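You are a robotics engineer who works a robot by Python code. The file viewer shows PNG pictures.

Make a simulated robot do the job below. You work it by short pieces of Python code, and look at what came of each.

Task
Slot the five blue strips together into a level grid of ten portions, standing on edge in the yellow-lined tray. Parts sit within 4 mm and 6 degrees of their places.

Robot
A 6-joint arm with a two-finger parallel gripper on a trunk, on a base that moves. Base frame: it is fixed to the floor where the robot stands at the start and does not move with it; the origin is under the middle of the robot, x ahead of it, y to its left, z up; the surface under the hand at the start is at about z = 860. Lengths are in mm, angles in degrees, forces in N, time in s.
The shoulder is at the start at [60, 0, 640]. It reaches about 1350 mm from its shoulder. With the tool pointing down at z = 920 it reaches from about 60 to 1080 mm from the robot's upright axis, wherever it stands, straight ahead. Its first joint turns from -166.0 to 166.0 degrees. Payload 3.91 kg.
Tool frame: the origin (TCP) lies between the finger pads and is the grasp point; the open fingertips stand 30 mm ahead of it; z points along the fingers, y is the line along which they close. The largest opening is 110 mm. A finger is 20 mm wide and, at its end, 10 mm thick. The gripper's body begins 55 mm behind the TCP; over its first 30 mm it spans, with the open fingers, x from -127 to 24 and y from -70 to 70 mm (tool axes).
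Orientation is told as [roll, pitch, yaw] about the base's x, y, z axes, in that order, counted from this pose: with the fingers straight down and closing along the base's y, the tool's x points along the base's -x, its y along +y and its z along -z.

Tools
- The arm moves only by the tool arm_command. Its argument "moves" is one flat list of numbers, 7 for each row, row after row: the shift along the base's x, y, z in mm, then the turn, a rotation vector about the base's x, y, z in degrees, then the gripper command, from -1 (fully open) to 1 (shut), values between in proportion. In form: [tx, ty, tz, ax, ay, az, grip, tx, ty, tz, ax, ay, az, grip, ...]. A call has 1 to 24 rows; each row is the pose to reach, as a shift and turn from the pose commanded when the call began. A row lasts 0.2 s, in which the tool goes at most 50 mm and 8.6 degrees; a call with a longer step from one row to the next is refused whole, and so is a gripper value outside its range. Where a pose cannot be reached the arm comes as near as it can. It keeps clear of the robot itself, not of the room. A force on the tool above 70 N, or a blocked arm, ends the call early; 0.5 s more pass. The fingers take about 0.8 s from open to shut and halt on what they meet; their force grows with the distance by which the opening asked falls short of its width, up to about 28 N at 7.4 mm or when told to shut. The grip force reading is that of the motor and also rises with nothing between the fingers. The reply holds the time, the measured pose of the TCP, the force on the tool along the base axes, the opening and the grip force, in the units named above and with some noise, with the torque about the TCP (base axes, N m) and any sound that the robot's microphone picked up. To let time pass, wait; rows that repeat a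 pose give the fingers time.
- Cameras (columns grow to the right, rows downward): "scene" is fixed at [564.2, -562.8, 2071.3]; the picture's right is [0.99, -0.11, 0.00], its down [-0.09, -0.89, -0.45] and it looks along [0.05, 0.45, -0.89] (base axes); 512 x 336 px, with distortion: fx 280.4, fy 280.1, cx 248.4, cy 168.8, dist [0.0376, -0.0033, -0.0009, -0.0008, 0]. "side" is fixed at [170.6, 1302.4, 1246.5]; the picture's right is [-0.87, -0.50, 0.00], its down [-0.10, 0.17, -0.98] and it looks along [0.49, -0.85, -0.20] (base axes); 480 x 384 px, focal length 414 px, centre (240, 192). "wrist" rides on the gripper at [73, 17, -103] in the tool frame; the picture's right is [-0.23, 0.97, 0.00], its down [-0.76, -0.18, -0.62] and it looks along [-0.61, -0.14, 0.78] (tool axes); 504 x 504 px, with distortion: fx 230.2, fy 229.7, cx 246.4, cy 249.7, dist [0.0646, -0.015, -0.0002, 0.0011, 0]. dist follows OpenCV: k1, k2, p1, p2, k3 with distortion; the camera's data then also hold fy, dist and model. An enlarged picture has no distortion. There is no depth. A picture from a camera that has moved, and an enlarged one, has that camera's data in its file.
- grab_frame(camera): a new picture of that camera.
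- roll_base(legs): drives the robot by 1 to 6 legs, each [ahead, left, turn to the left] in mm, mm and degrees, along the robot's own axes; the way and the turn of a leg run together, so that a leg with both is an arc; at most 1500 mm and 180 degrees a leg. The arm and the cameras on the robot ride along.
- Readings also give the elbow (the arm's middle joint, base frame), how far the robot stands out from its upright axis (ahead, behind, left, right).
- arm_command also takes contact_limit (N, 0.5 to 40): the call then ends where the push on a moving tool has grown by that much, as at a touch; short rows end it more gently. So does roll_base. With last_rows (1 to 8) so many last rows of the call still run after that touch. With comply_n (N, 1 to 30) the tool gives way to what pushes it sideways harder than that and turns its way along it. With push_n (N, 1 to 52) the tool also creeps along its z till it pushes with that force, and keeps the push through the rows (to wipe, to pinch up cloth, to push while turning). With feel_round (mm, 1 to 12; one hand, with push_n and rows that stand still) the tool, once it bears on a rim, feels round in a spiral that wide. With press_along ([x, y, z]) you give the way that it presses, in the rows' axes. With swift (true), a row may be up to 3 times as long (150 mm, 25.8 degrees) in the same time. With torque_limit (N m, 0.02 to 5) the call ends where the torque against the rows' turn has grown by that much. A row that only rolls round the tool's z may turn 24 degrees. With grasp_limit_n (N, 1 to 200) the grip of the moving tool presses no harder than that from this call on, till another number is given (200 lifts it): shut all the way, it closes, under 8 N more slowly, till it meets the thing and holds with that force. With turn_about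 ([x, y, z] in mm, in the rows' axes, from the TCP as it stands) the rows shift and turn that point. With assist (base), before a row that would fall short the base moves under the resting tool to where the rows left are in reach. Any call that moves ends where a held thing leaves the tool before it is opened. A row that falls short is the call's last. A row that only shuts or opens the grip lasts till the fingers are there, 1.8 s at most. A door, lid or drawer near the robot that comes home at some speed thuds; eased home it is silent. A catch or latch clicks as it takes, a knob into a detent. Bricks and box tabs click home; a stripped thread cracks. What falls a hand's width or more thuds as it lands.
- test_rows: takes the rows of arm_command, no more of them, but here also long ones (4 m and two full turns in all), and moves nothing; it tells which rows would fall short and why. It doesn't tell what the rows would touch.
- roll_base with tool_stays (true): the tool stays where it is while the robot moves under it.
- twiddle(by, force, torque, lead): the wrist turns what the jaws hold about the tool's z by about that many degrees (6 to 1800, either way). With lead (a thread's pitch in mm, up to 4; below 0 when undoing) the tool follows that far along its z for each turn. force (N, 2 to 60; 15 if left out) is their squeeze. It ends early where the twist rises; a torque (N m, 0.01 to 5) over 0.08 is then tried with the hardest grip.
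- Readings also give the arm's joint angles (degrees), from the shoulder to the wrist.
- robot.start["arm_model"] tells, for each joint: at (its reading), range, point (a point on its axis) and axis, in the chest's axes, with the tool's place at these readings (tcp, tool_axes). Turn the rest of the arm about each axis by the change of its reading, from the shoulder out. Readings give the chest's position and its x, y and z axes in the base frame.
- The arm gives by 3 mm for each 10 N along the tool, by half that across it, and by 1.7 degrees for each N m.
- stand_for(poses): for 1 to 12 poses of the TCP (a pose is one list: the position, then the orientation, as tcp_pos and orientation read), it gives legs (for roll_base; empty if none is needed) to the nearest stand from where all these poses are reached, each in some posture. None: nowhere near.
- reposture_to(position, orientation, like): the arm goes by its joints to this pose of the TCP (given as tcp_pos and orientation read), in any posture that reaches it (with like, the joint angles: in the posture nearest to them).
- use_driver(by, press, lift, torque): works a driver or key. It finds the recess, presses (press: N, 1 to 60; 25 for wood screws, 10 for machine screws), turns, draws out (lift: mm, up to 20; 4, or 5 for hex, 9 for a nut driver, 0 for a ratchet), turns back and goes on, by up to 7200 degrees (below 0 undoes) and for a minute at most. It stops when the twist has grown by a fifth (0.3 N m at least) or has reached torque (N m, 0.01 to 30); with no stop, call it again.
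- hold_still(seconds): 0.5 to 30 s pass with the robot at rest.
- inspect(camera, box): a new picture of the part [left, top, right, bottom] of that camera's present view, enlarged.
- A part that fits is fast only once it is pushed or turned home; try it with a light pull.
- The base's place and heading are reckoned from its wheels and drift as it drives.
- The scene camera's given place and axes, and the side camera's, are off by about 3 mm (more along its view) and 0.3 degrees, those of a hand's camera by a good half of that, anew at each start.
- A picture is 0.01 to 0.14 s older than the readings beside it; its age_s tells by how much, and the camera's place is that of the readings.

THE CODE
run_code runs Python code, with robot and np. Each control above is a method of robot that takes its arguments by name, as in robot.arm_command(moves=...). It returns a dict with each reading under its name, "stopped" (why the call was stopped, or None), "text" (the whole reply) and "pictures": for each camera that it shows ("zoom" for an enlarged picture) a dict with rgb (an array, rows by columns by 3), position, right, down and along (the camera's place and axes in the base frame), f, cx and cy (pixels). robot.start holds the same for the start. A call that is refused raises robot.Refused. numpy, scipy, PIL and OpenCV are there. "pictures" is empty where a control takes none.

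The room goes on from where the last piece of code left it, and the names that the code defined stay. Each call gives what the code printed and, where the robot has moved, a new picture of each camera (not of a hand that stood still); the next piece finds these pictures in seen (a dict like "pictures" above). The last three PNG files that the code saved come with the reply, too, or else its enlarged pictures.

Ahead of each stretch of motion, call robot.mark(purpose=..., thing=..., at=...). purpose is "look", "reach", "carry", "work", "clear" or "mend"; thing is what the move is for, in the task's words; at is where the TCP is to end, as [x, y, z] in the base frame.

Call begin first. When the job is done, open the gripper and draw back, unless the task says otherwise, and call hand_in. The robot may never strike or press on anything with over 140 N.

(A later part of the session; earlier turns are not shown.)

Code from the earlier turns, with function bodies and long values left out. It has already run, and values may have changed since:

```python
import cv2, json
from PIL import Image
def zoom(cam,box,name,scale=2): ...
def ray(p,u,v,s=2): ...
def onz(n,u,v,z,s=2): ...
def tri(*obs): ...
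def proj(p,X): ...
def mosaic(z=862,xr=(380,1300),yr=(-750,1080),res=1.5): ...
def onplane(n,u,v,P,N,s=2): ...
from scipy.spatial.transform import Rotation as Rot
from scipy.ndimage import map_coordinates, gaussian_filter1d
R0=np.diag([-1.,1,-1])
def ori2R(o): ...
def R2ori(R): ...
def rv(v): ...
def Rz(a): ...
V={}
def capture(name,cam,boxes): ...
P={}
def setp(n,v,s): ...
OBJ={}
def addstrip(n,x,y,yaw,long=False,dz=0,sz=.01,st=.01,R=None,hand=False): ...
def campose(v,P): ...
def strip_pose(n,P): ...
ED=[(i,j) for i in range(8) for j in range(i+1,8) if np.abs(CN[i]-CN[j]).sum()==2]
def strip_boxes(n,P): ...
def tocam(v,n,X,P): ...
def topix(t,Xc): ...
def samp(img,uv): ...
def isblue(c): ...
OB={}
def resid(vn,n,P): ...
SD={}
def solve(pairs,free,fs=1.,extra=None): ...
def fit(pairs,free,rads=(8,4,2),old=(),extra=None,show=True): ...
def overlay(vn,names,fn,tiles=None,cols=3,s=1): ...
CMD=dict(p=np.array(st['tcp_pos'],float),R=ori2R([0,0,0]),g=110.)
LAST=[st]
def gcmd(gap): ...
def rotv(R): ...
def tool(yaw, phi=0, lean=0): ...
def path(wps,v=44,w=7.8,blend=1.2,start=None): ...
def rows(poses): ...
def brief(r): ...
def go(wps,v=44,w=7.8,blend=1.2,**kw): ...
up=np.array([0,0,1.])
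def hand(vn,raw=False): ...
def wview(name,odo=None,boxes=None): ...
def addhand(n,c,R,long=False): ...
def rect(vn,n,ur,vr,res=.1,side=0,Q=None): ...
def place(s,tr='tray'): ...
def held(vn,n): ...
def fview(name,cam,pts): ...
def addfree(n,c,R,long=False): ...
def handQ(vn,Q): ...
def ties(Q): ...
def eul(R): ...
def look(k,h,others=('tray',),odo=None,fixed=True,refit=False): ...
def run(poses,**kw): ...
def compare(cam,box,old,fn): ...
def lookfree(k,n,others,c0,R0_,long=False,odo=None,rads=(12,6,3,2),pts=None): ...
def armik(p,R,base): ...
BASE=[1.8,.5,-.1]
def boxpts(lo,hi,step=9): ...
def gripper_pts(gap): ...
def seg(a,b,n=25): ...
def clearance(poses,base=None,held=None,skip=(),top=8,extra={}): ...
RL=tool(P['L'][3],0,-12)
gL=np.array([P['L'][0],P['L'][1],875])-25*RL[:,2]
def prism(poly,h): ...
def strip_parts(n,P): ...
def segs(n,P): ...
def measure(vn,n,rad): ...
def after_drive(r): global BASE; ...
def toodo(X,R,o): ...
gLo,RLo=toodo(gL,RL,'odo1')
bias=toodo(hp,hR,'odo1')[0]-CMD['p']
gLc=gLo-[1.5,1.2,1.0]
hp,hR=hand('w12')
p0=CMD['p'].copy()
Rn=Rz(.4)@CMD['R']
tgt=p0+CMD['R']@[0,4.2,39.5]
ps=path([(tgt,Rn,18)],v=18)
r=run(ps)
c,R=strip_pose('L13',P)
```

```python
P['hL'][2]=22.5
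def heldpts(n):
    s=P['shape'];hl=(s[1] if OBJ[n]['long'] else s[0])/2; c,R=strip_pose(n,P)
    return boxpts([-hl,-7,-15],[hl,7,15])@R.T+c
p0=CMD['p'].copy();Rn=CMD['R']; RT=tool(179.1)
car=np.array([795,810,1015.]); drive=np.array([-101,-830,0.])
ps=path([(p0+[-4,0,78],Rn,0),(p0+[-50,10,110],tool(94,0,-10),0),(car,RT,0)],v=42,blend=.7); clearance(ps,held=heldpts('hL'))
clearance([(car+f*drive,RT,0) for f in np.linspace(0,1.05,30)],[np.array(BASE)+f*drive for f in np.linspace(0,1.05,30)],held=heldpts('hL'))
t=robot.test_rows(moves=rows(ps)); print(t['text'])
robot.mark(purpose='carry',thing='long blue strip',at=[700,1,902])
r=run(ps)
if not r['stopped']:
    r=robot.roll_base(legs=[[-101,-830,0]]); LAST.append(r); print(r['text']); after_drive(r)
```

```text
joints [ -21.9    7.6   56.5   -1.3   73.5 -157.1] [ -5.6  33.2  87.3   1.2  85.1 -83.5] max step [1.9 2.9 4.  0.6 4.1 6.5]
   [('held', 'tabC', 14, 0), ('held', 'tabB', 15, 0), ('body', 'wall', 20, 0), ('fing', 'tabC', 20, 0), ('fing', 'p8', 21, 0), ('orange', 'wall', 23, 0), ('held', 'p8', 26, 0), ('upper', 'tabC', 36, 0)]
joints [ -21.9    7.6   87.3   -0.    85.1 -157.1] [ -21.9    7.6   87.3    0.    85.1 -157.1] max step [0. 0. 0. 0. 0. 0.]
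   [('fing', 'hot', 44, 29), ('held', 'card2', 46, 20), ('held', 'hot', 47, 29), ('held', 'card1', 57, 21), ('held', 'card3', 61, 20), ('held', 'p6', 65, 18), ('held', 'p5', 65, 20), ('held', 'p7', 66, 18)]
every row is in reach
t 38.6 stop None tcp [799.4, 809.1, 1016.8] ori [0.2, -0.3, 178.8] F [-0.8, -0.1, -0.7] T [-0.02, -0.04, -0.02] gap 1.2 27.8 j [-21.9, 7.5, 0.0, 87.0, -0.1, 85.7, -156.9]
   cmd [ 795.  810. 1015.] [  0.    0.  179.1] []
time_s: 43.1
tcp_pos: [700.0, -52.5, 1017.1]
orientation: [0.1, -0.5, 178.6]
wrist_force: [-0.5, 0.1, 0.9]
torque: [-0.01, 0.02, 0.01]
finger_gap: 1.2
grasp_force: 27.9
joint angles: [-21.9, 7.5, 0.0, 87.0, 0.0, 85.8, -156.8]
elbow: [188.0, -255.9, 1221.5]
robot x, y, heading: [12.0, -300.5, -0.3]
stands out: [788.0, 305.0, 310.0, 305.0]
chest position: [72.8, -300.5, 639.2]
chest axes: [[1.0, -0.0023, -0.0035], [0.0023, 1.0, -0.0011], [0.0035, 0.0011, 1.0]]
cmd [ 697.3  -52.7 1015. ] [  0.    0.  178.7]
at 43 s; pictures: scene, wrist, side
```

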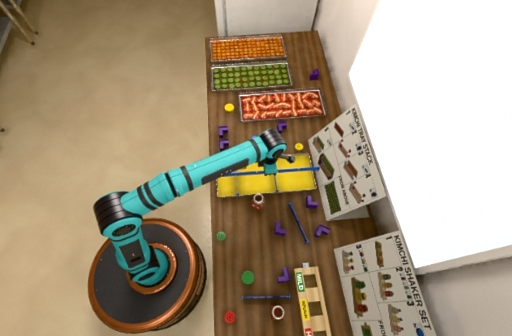

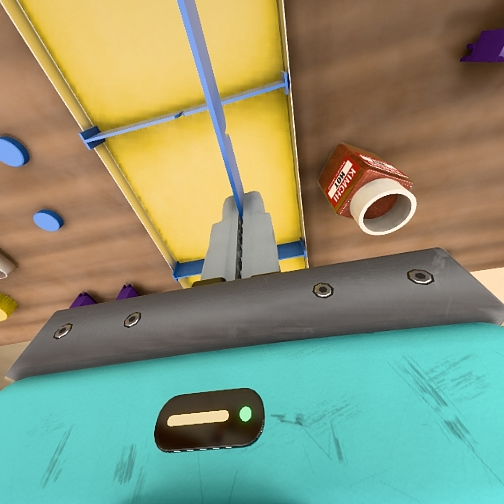

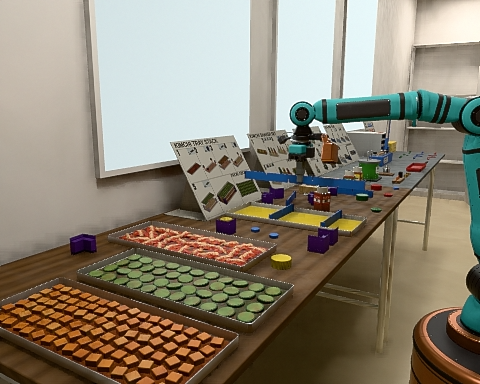

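```python
setp('odo2',[0,0,0],[15,15,.5])
wview('w14','odo2')
OBJ['A1']['slots']=True;OBJ['B1']['slots']=True
fit([('w14','tray'),('w14','A1'),('w14','B1')],['odo2','n_w14'],rads=(24,12,6,3,2))
c,R=held('w14','hL'); print(c,eul(R))
fview('sc14','scene',[c-110*R[:,0]-50*up,c+110*R[:,0]-50*up]);fview('sd14','side',[c-130*R[:,0]-50*up,c+130*R[:,0]-50*up]); addfree('L14',c,R,True); OBJ['L14']['slots']=True
fit([('sc14','L14'),('sd14','L14')],['L14']); c,R=strip_pose('L14',P); print(c,eul(R))
fit([(v,n) for v in('sc14','sd14','w14') for n in('tray','A1','B1')],['A1','B1','odo2','n_w14'],rads=(3,2))
hp,hR=hand('w14'); print('in tool',hR.T@(c-hp),np.round(rotv(hR.T@R@R0.T),2).tolist())
overlay('w14',['hL','tray','A1','B1'],'o1.png'); overlay('sd14',['L14','tray'],'o2.png',cols=2,s=2)
```

```text
tcp by camera [ 698.   -49.  1016.9] [0.23, -0.4, 178.4]
w14/tray:59:0.22 w14/A1:63:0.30 w14/B1:75:0.02
odo2 [-0.01, 0.78, 0.29] +- [0.52, 1.19, 0.08]
n_w14 [0.01, 0.41, -0.51, -0.11, -0.08, -0.06] +- [0.5, 0.4, 0.33, 0.03, 0.06, 0.07]
[697.9 -44.4 995.2] [0.11, -0.34, 178.71]
sc14/L14:100:0.01 sd14/L14:131:0.24
L14 [698.13, -44.15, 120.86, 0.07, 0.47, -0.11] +- [0.07, 0.05, 0.04, 0.02, 0.21, 0.02]
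[698.1 -44.2 995.8] [-0.36, -0.24, 178.78]
sc14/tray:53:0.00 sc14/A1:15:0.25 sc14/B1:41:0.22 sd14/tray:81:0.00 sd14/A1:56:0.02 sd14/B1:38:0.21 w14/tray:59:0.17 w14/A1:63:0.26 w14/B1:76:0.05
A1 [565.57, 1.87, 3.92, 89.15, 0.0, 0.0] +- [0.06, 0.08, 0.07, 0.04, 0.01, 0.01]
B1 [745.96, 0.22, 3.86, 89.16, 0.0, 0.0] +- [0.06, 0.07, 0.08, 0.03, 0.01, 0.01]
odo2 [0.22, 0.17, 0.35] +- [0.53, 1.21, 0.08]
n_w14 [0.01, 0.43, -0.53, -0.13, -0.06, -0.05] +- [0.5, 0.4, 0.33, 0.04, 0.06, 0.07]
in tool [ 0.  -0.3 21.9] [0.48, 0.27, -0.03]
at 43 s; pictures: o1.png, o2.png
```

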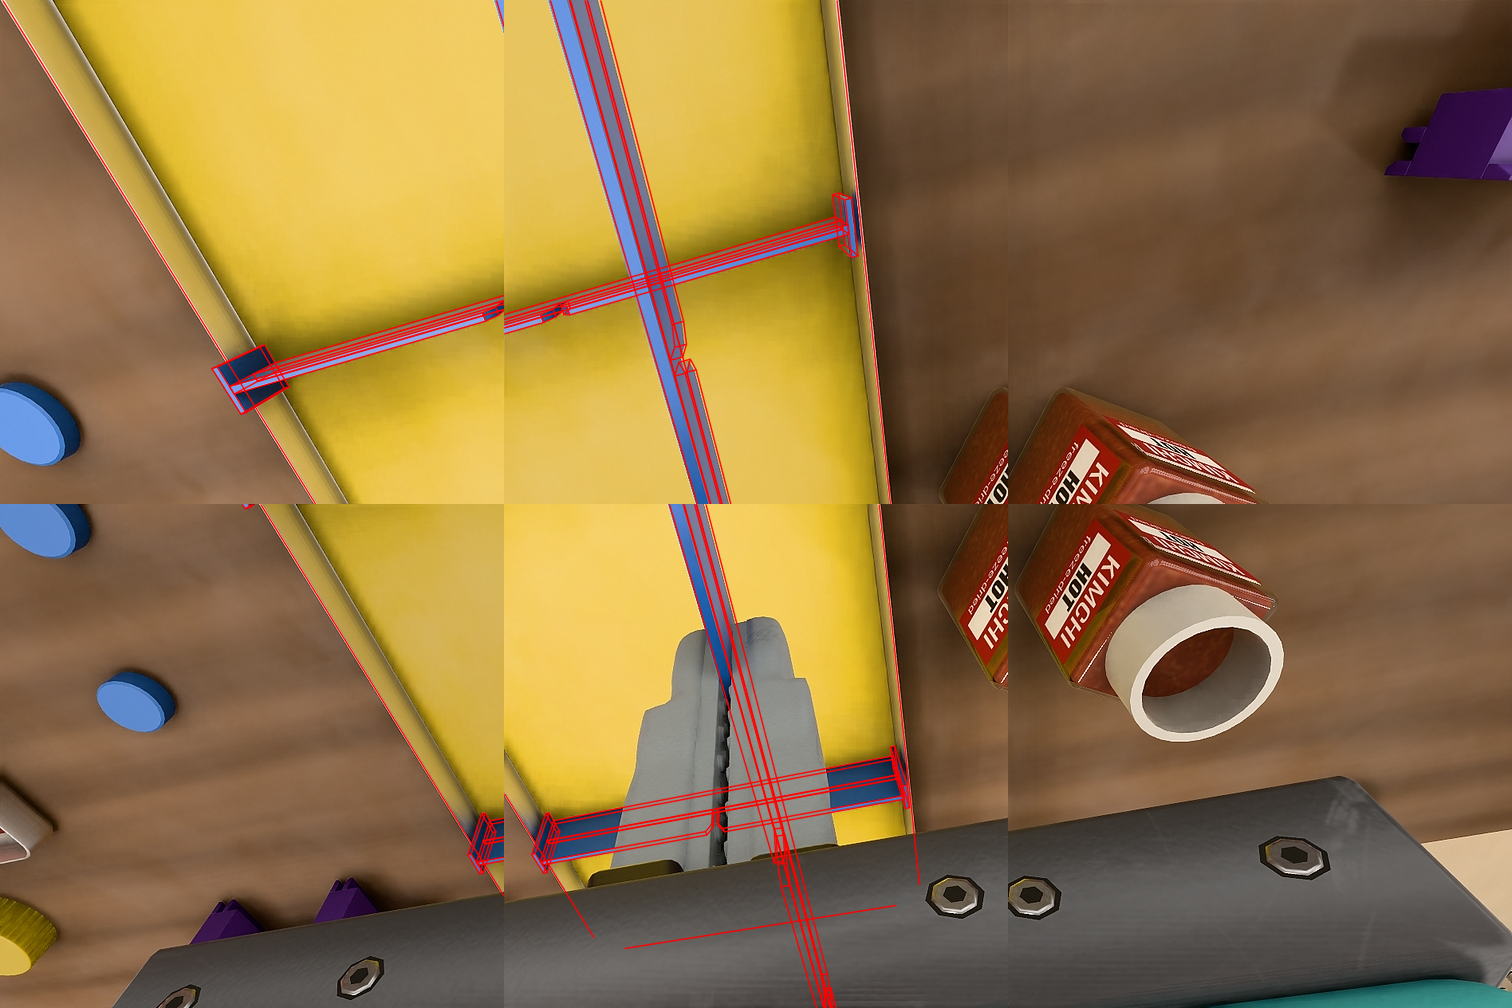

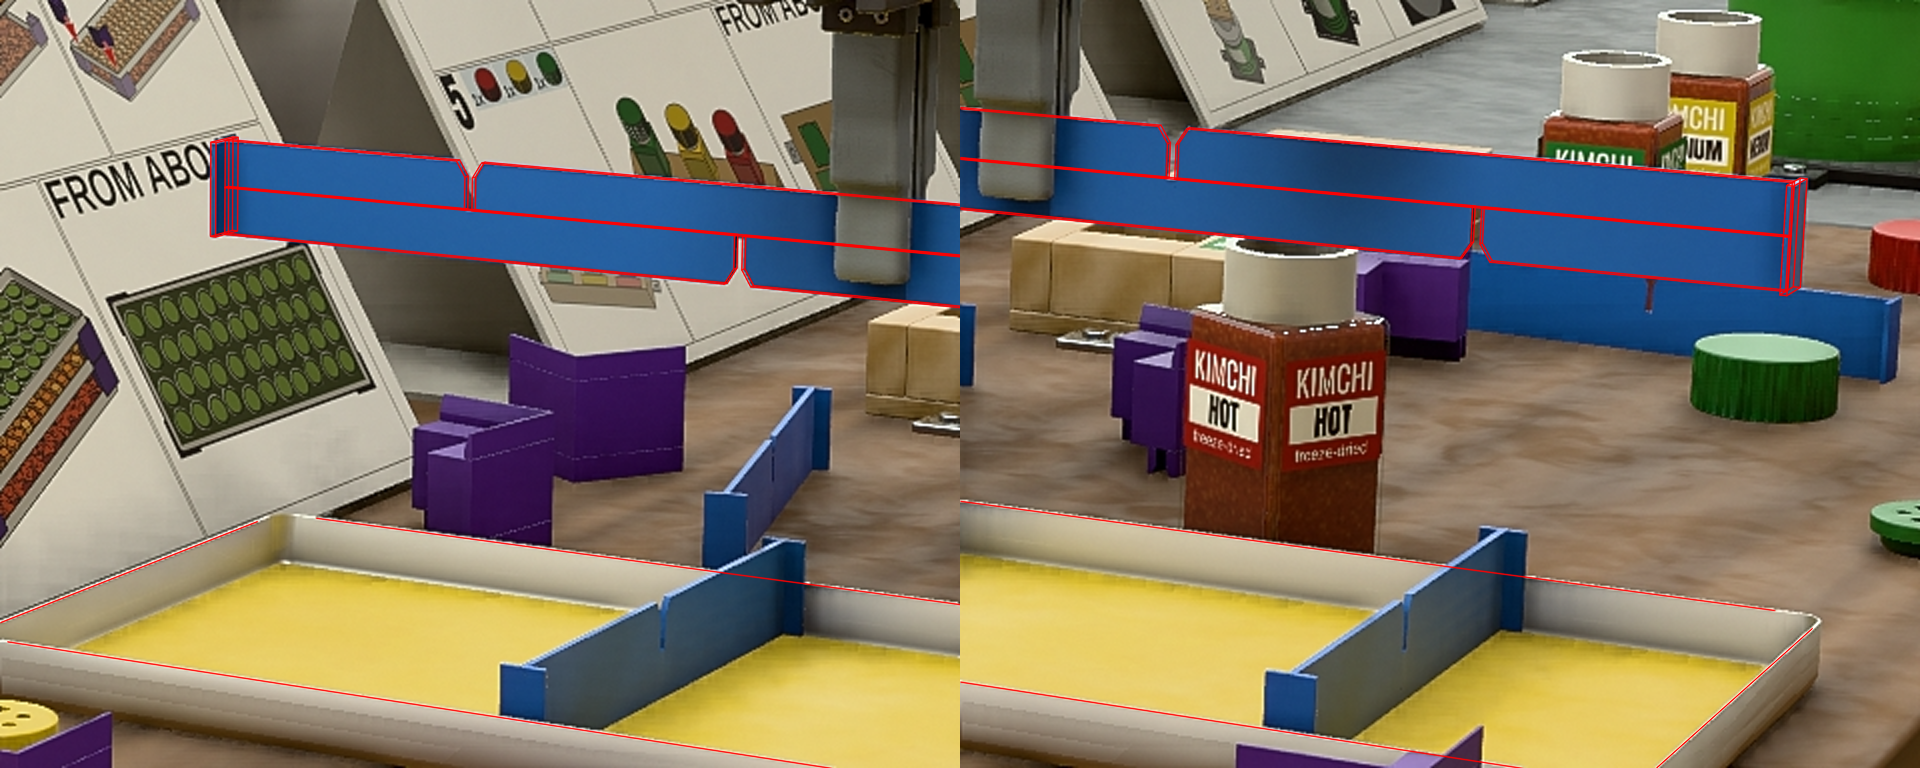

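```python
def corr(c,R,ct,Rt,odo='odo2'):
    Q=Rz(-P[odo][2]); dR=Q@Rt@R.T@Q.T; co=toodo(c,R,odo)[0]
    return CMD['p']+Q@(ct-c)+(dR-np.eye(3))@(CMD['p']-co), dR@CMD['R']
def see(k,n,c0,R0_,long=False,others=('tray',),rads=(10,5,3,2),odo='odo2',wrist=True,ov=True):
    pts=[c0] if not long else [c0-120*R0_[:,0],c0+120*R0_[:,0]]
    fview('sc%s'%k,'scene',pts);fview('sd%s'%k,'side',pts); addfree(n,c0,R0_,long); OBJ[n]['slots']=True
    new=[(v+str(k),n) for v in('sc','sd')]
    fit(new,[n],rads=rads,show=False); c,R=strip_pose(n,P);print('fixed',np.round(c,2).tolist(),eul(R),np.round(SD[n],2).tolist())
    if wrist:
        wview('w%s'%k,odo); n2=[('w%s'%k,o) for o in list(others)+[n]]
        fit(n2,['n_w%s'%k],rads=rads[:2],show=False); new+=n2
        fit(new,[n,'n_w%s'%k],rads=(4,2),show=False); c,R=strip_pose(n,P);print('all  ',np.round(c,2).tolist(),eul(R),np.round(SD[n],2).tolist())
        hp,hR=hand('w%s'%k); print('hand',hp,R2ori(hR),'in tool',hR.T@(c-hp),P['n_w%s'%k])
    print(' '.join(f'{a}/{b}:{len(OB[a,b])}:{np.median(np.abs(resid(a,b,P))) if len(OB[a,b]) else 0:.2f}' for a,b in new))
    if ov:
        overlay('sd%s'%k,[n],'o2.png',cols=len(pts),s=2); overlay('sc%s'%k,[n],'o3.png',cols=len(pts),s=1 if long else 2)
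        if wrist: overlay('w%s'%k,[n]+list(others),'o1.png')
    return c,R
cT=np.array([700.2,.6,879.]);RTl=Rz(179.3)
e=eul(R); R=Rot.from_euler('xyz',[0,e[1],e[2]],degrees=True).as_matrix()
p1,R1=corr(c,R,cT+36*up,RTl)
r=go([(p1+28*up,R1,0),(p1,R1,0)],v=26,blend=.5)
c,R=see(15,'L15',cT+36*up,RTl,True,others=('tray','B1'))
```

```text
t 45.4 stop None tcp [699.4, -8.6, 937.4] ori [0.2, -0.5, 179.0] F [0.9, 0.3, -0.5] T [0.02, 0.02, 0.01] gap 1.2 27.7 j [-25.2, 9.8, 0.0, 92.5, -0.1, 78.0, -154.0]
   cmd [699.6  -7.9 934.2] [  0.    0.2 179.2] []
fixed [699.15, -0.78, 915.47] [-0.14, -0.31, 179.24] [0.06, 0.05, 0.04, 0.02, 0.22, 0.02]
tcp by camera [700.5  -3.3 936.5] [0.25, -0.42, 179.25]
all   [699.16, -0.87, 915.47] [0.01, -0.3, 179.25] [0.06, 0.05, 0.04, 0.02, 0.06, 0.02]
hand [699.2  -1.1 937.6] [  0.3  -0.4 179.2] in tool [ 0.2 -0.3 22.1] [-1.8  2.1  0.3 -0.   0.   0. ]
sc15/L15:101:0.20 sd15/L15:124:0.24 w15/tray:43:0.87 w15/B1:174:0.20 w15/L15:56:0.04
at 45 s; pictures: scene, wrist, side, o2.png, o3.png, o1.png
```

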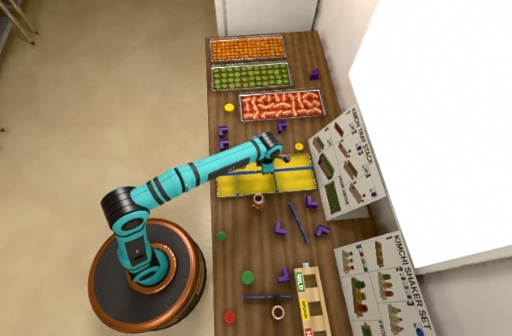

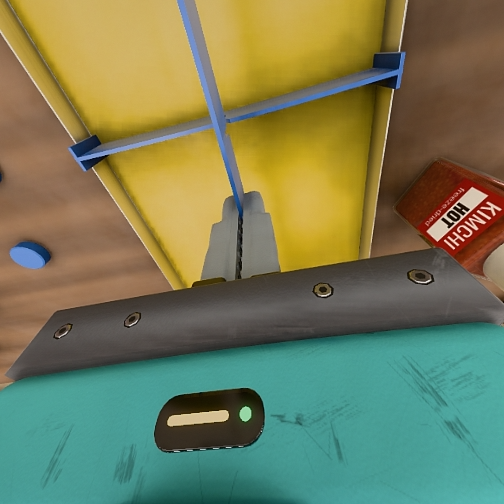

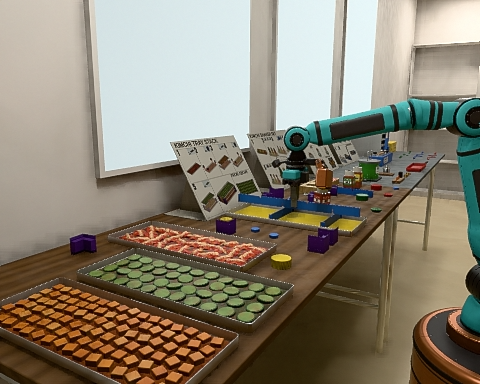

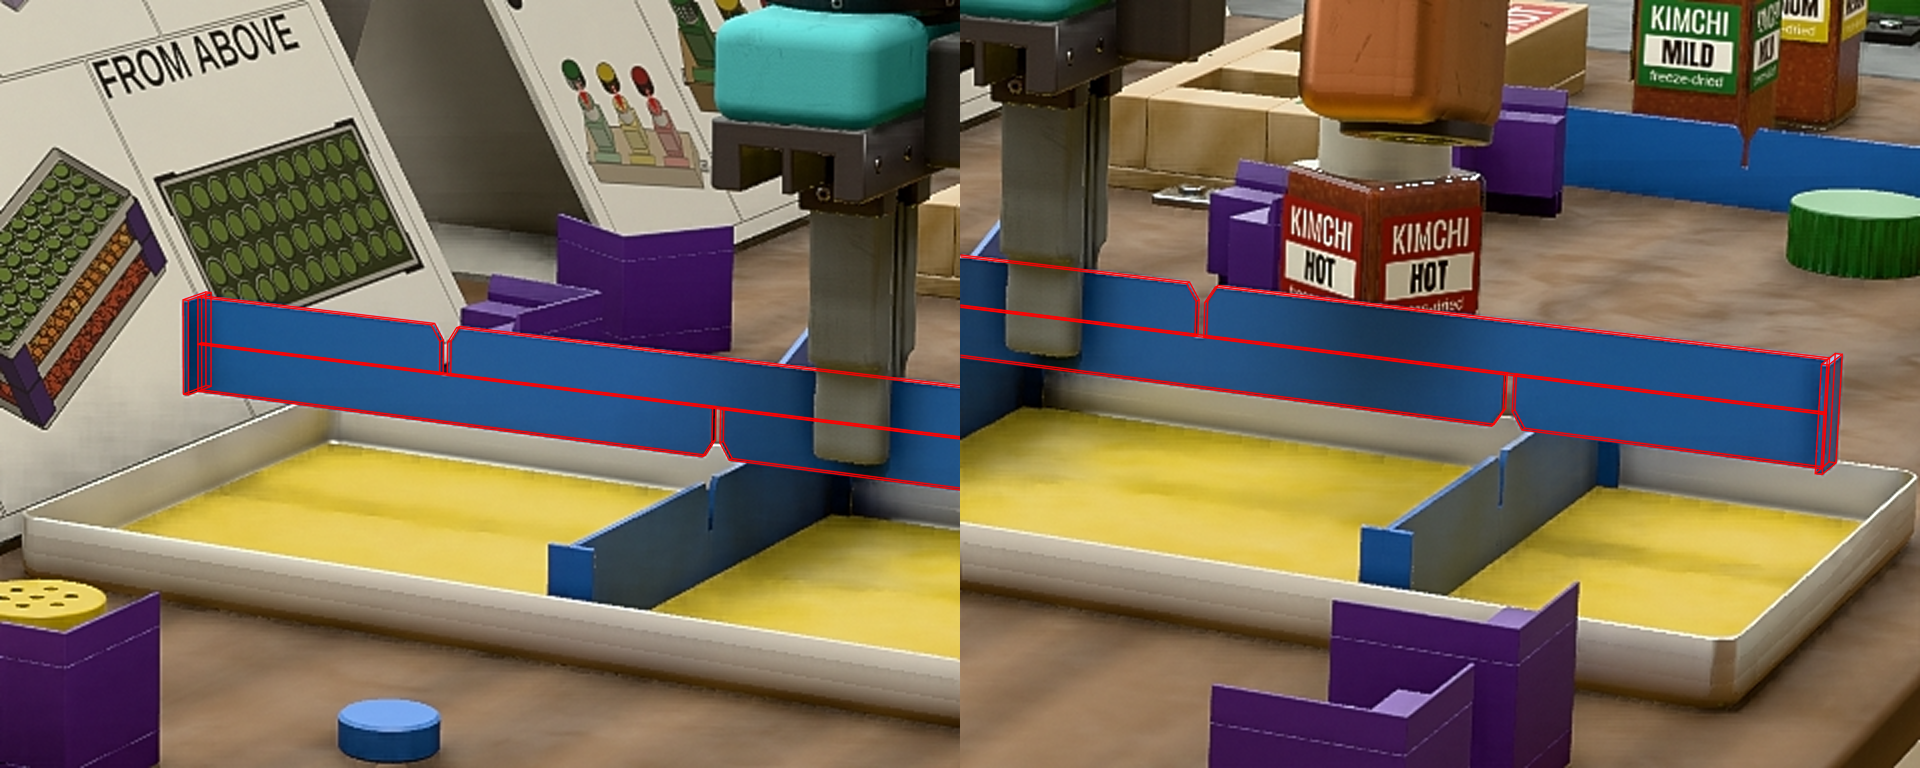

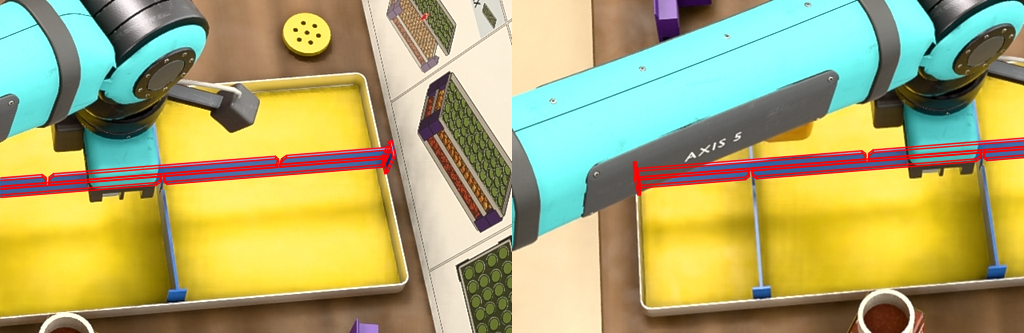

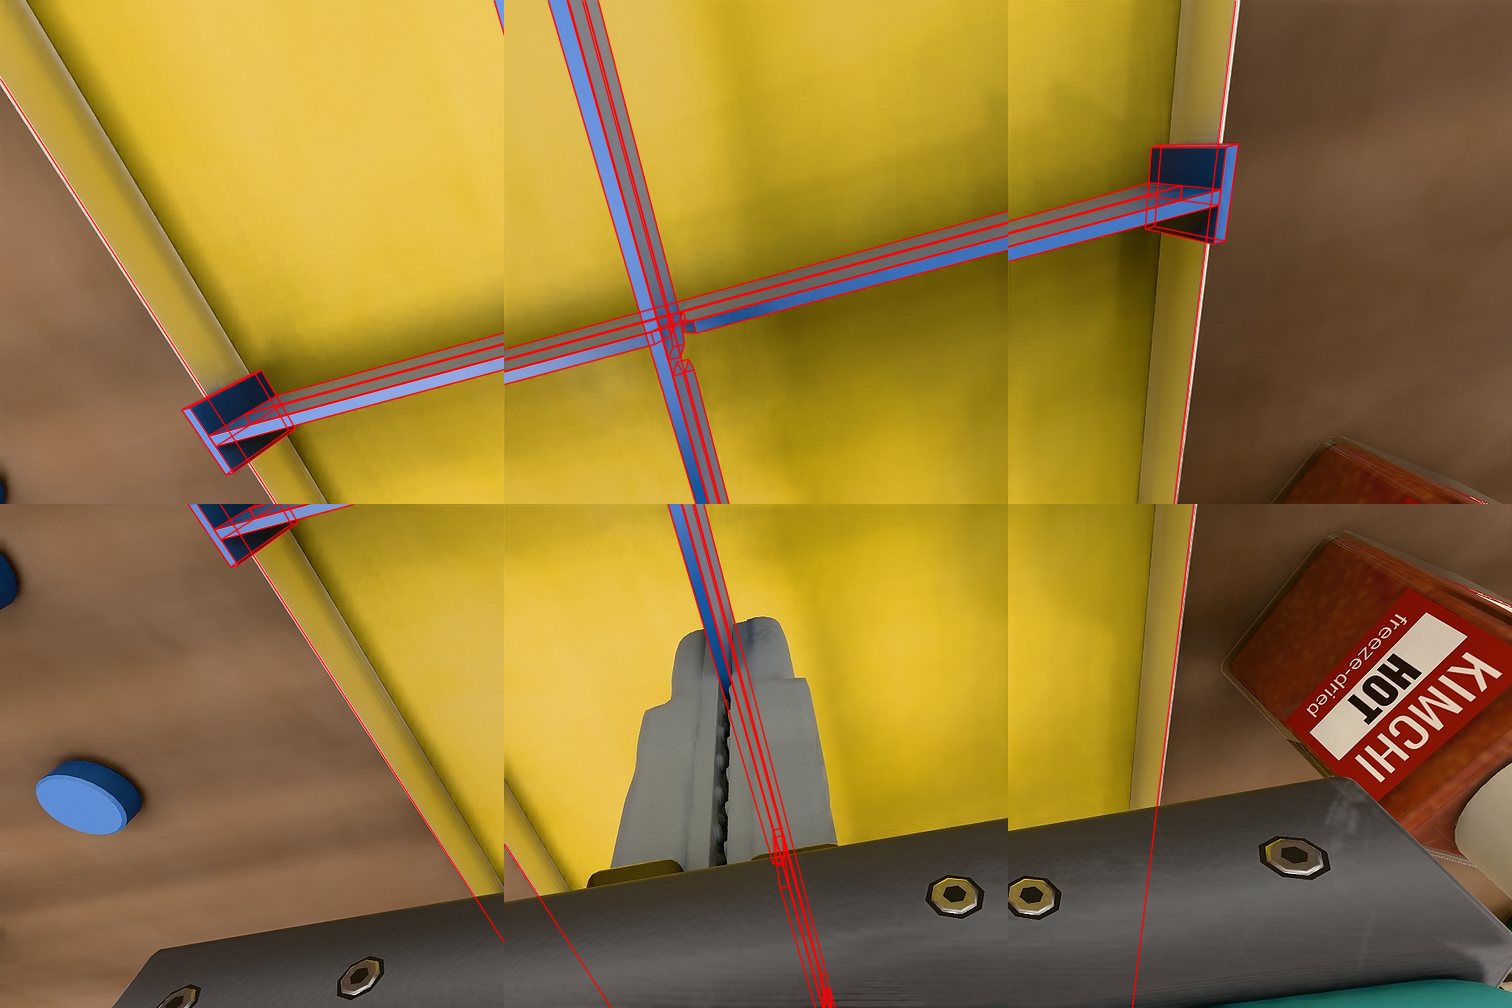

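```python
p1,R1=corr(c,R,cT+[0,-.2,36.5],RTl); print(p1-CMD['p'])
r=run([(p1-k*up,R1,0) for k in (2,6,10,14,17,18.5)],contact_limit=3)
c,R=see(16,'L16',cT+18*up,RTl,True,others=('tray','B1'))
```

```text
[0.9 1.3 0. ]
t 47.2 stop None tcp [701.7, -5.2, 918.5] ori [0.5, 0.1, 179.1] F [0.4, 0.2, 0.0] T [0.0, 0.04, -0.01] gap 1.2 27.1 j [-25.4, 10.1, 0.0, 94.0, -0.4, 75.8, -153.7]
   cmd [700.6  -6.7 915.7] [ -0.    0.5 179.3] []
fixed [700.54, 1.37, 896.84] [0.06, 0.15, 179.23] [0.08, 0.05, 0.04, 0.02, 0.21, 0.02]
tcp by camera [700.6  -0.9 918.2] [0.29, -0.06, 179.28]
all   [700.54, 1.27, 896.84] [0.14, 0.15, 179.24] [0.06, 0.04, 0.04, 0.02, 0.06, 0.02]
hand [700.5   1.1 918.9] [  0.4   0.1 179.3] in tool [ 0.  -0.4 22.1] [-1.9  1.2 -0.2  0.1  0.   0. ]
sc16/L16:101:0.22 sd16/L16:119:0.02 w16/tray:32:1.39 w16/B1:187:0.21 w16/L16:60:0.26
at 47 s; pictures: scene, wrist, side, o2.png, o3.png, o1.png
```

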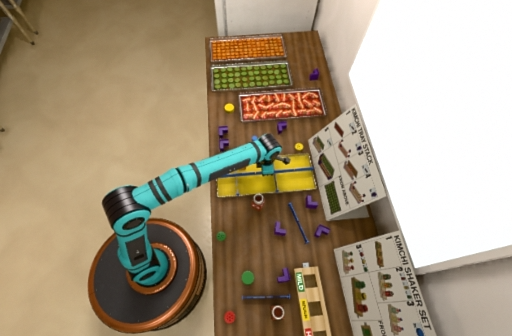

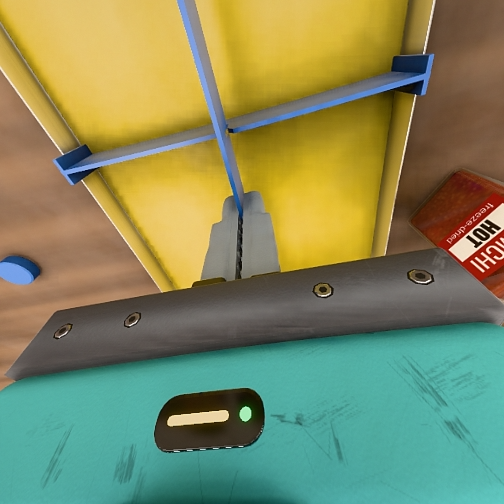

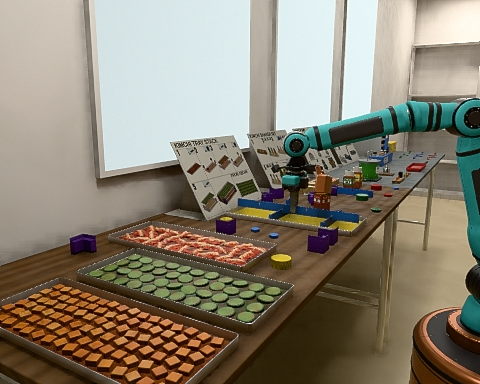

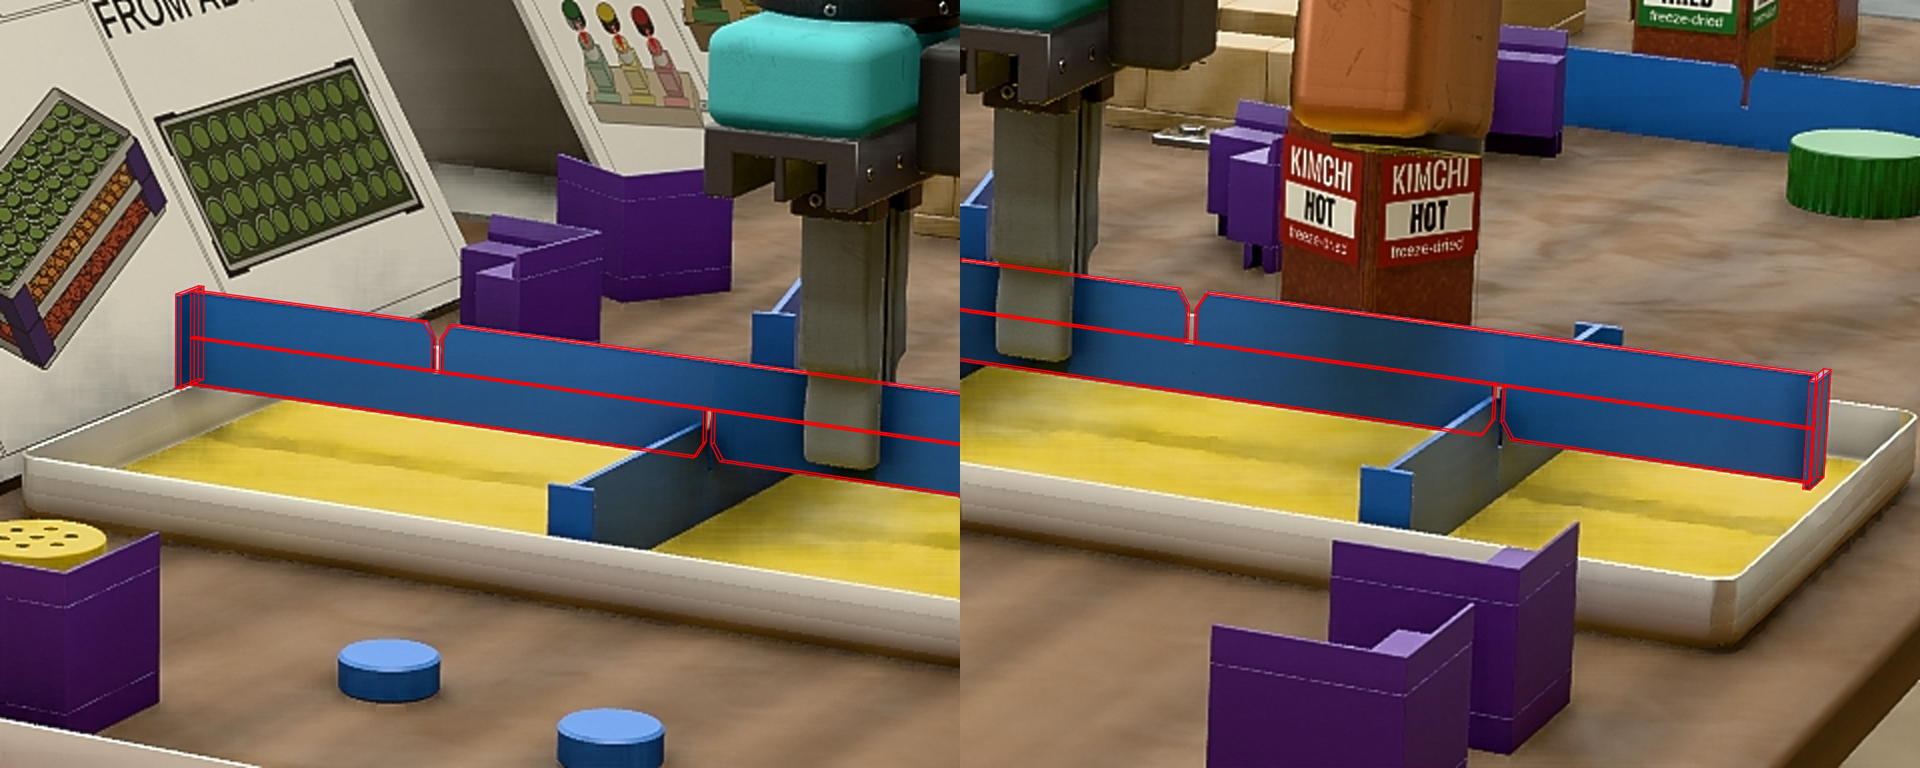

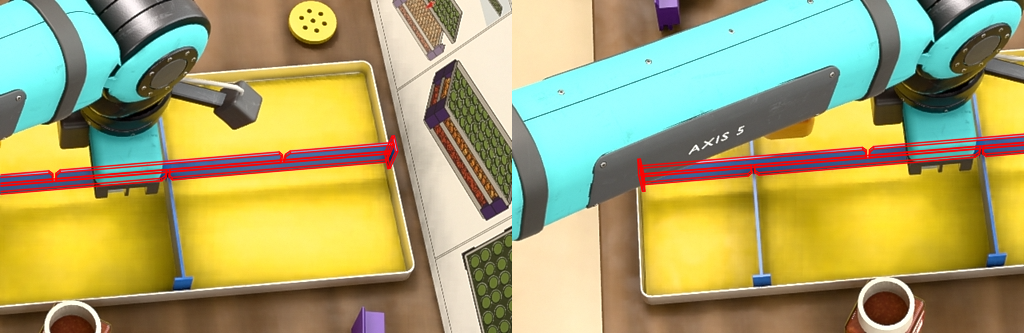

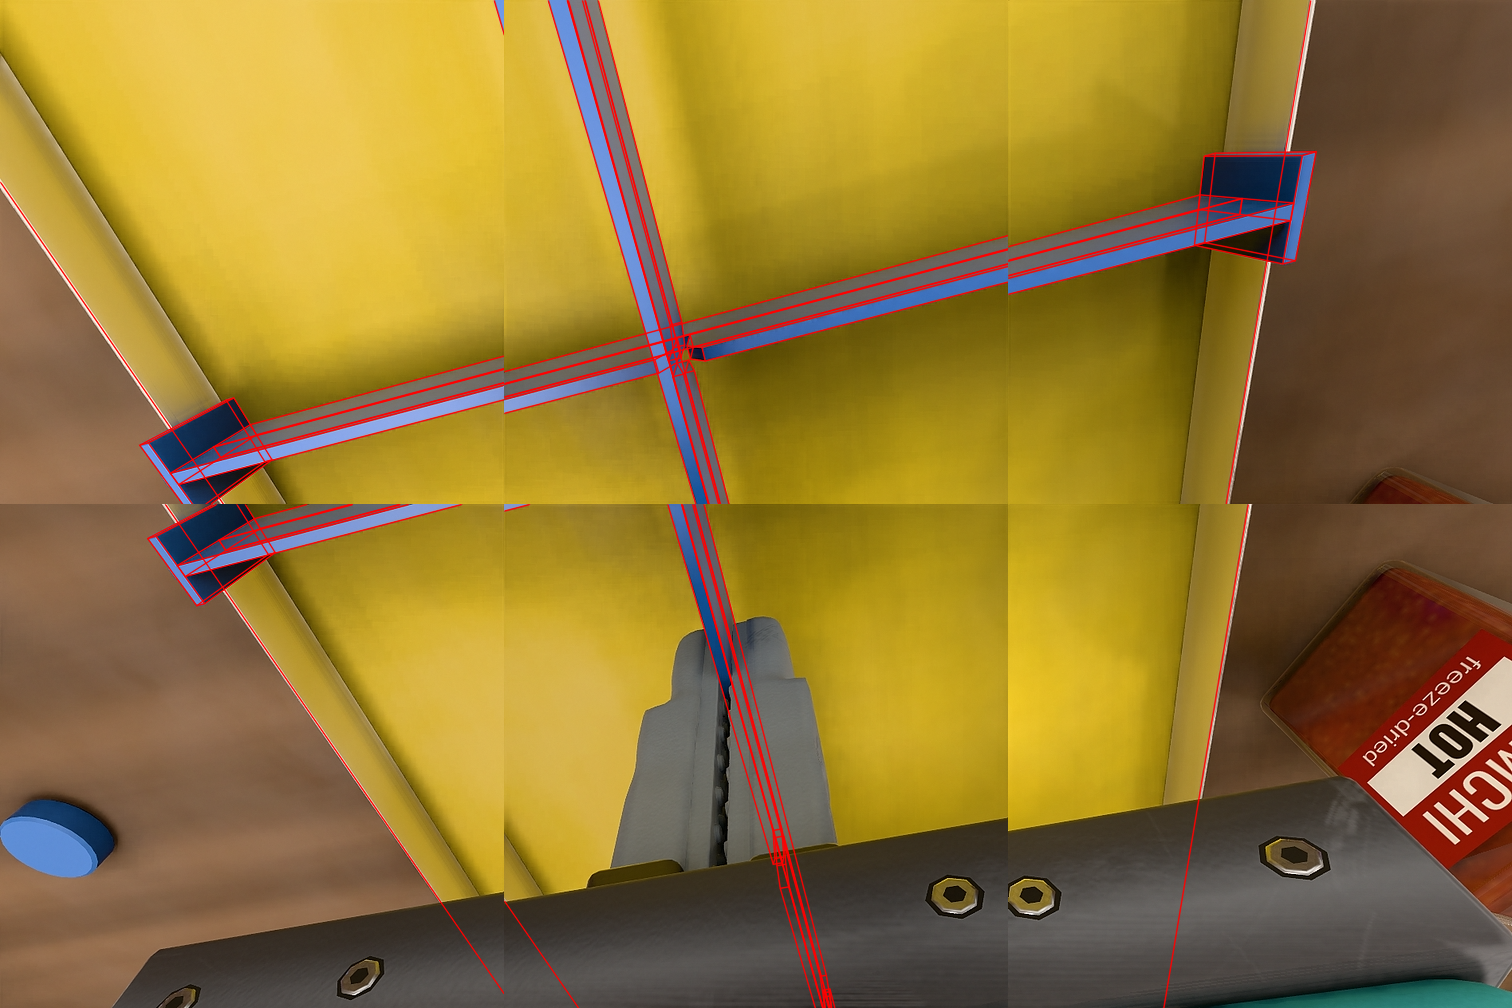

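```python
p1=CMD['p']+[-.2,-.1,0];R1=CMD['R']
robot.mark(purpose='work',thing='long blue strip',at=(p1-18*up).tolist())
r=run([(p1-k*up,R1,0) for k in (2,4.5,8,12,15,17,18.2,19.2,20.2)],contact_limit=4)
c,R=see(17,'L17',c+(CMD['p'][2]-p1[2])*up,RTl,True,others=('tray','B1'))
```

```text
t 49.7 stop stopped in row 9: the force on the tool changed by as much as was asked; the commanded pose now lies on the row's line, as far along as the tool got tcp [702.0, -6.9, 900.6] ori [0.3, -0.1, 179.1] F [-0.1, 0.3, 1.1] T [0.0, 0.0, 0.01] gap 1.2 27.9 j [-25.3, 10.5, 0.0, 95.5, -0.3, 74.1, -153.8]
   cmd [700.4  -6.8 897.8] [ -0.    0.5 179.3] []
fixed [700.94, 0.4, 878.94] [0.45, 0.02, 179.26] [0.08, 0.05, 0.04, 0.02, 0.22, 0.02]
tcp by camera [702.1  -1.  899.8] [0.33, -0.13, 179.28]
all   [700.92, 0.44, 878.95] [0.64, 0.02, 179.27] [0.08, 0.04, 0.04, 0.02, 0.18, 0.02]
hand [700.9   0.4 901. ] [  0.2  -0.1 179.2] in tool [ 0.  -0.1 22. ] [-0.7  2.  -0.   0.  -0.2 -0.1]
sc17/L17:105:0.03 sd17/L17:116:0.20 w17/tray:34:0.98 w17/B1:204:0.26 w17/L17:21:0.07
at 50 s; pictures: scene, wrist, side, o2.png, o3.png, o1.png
```

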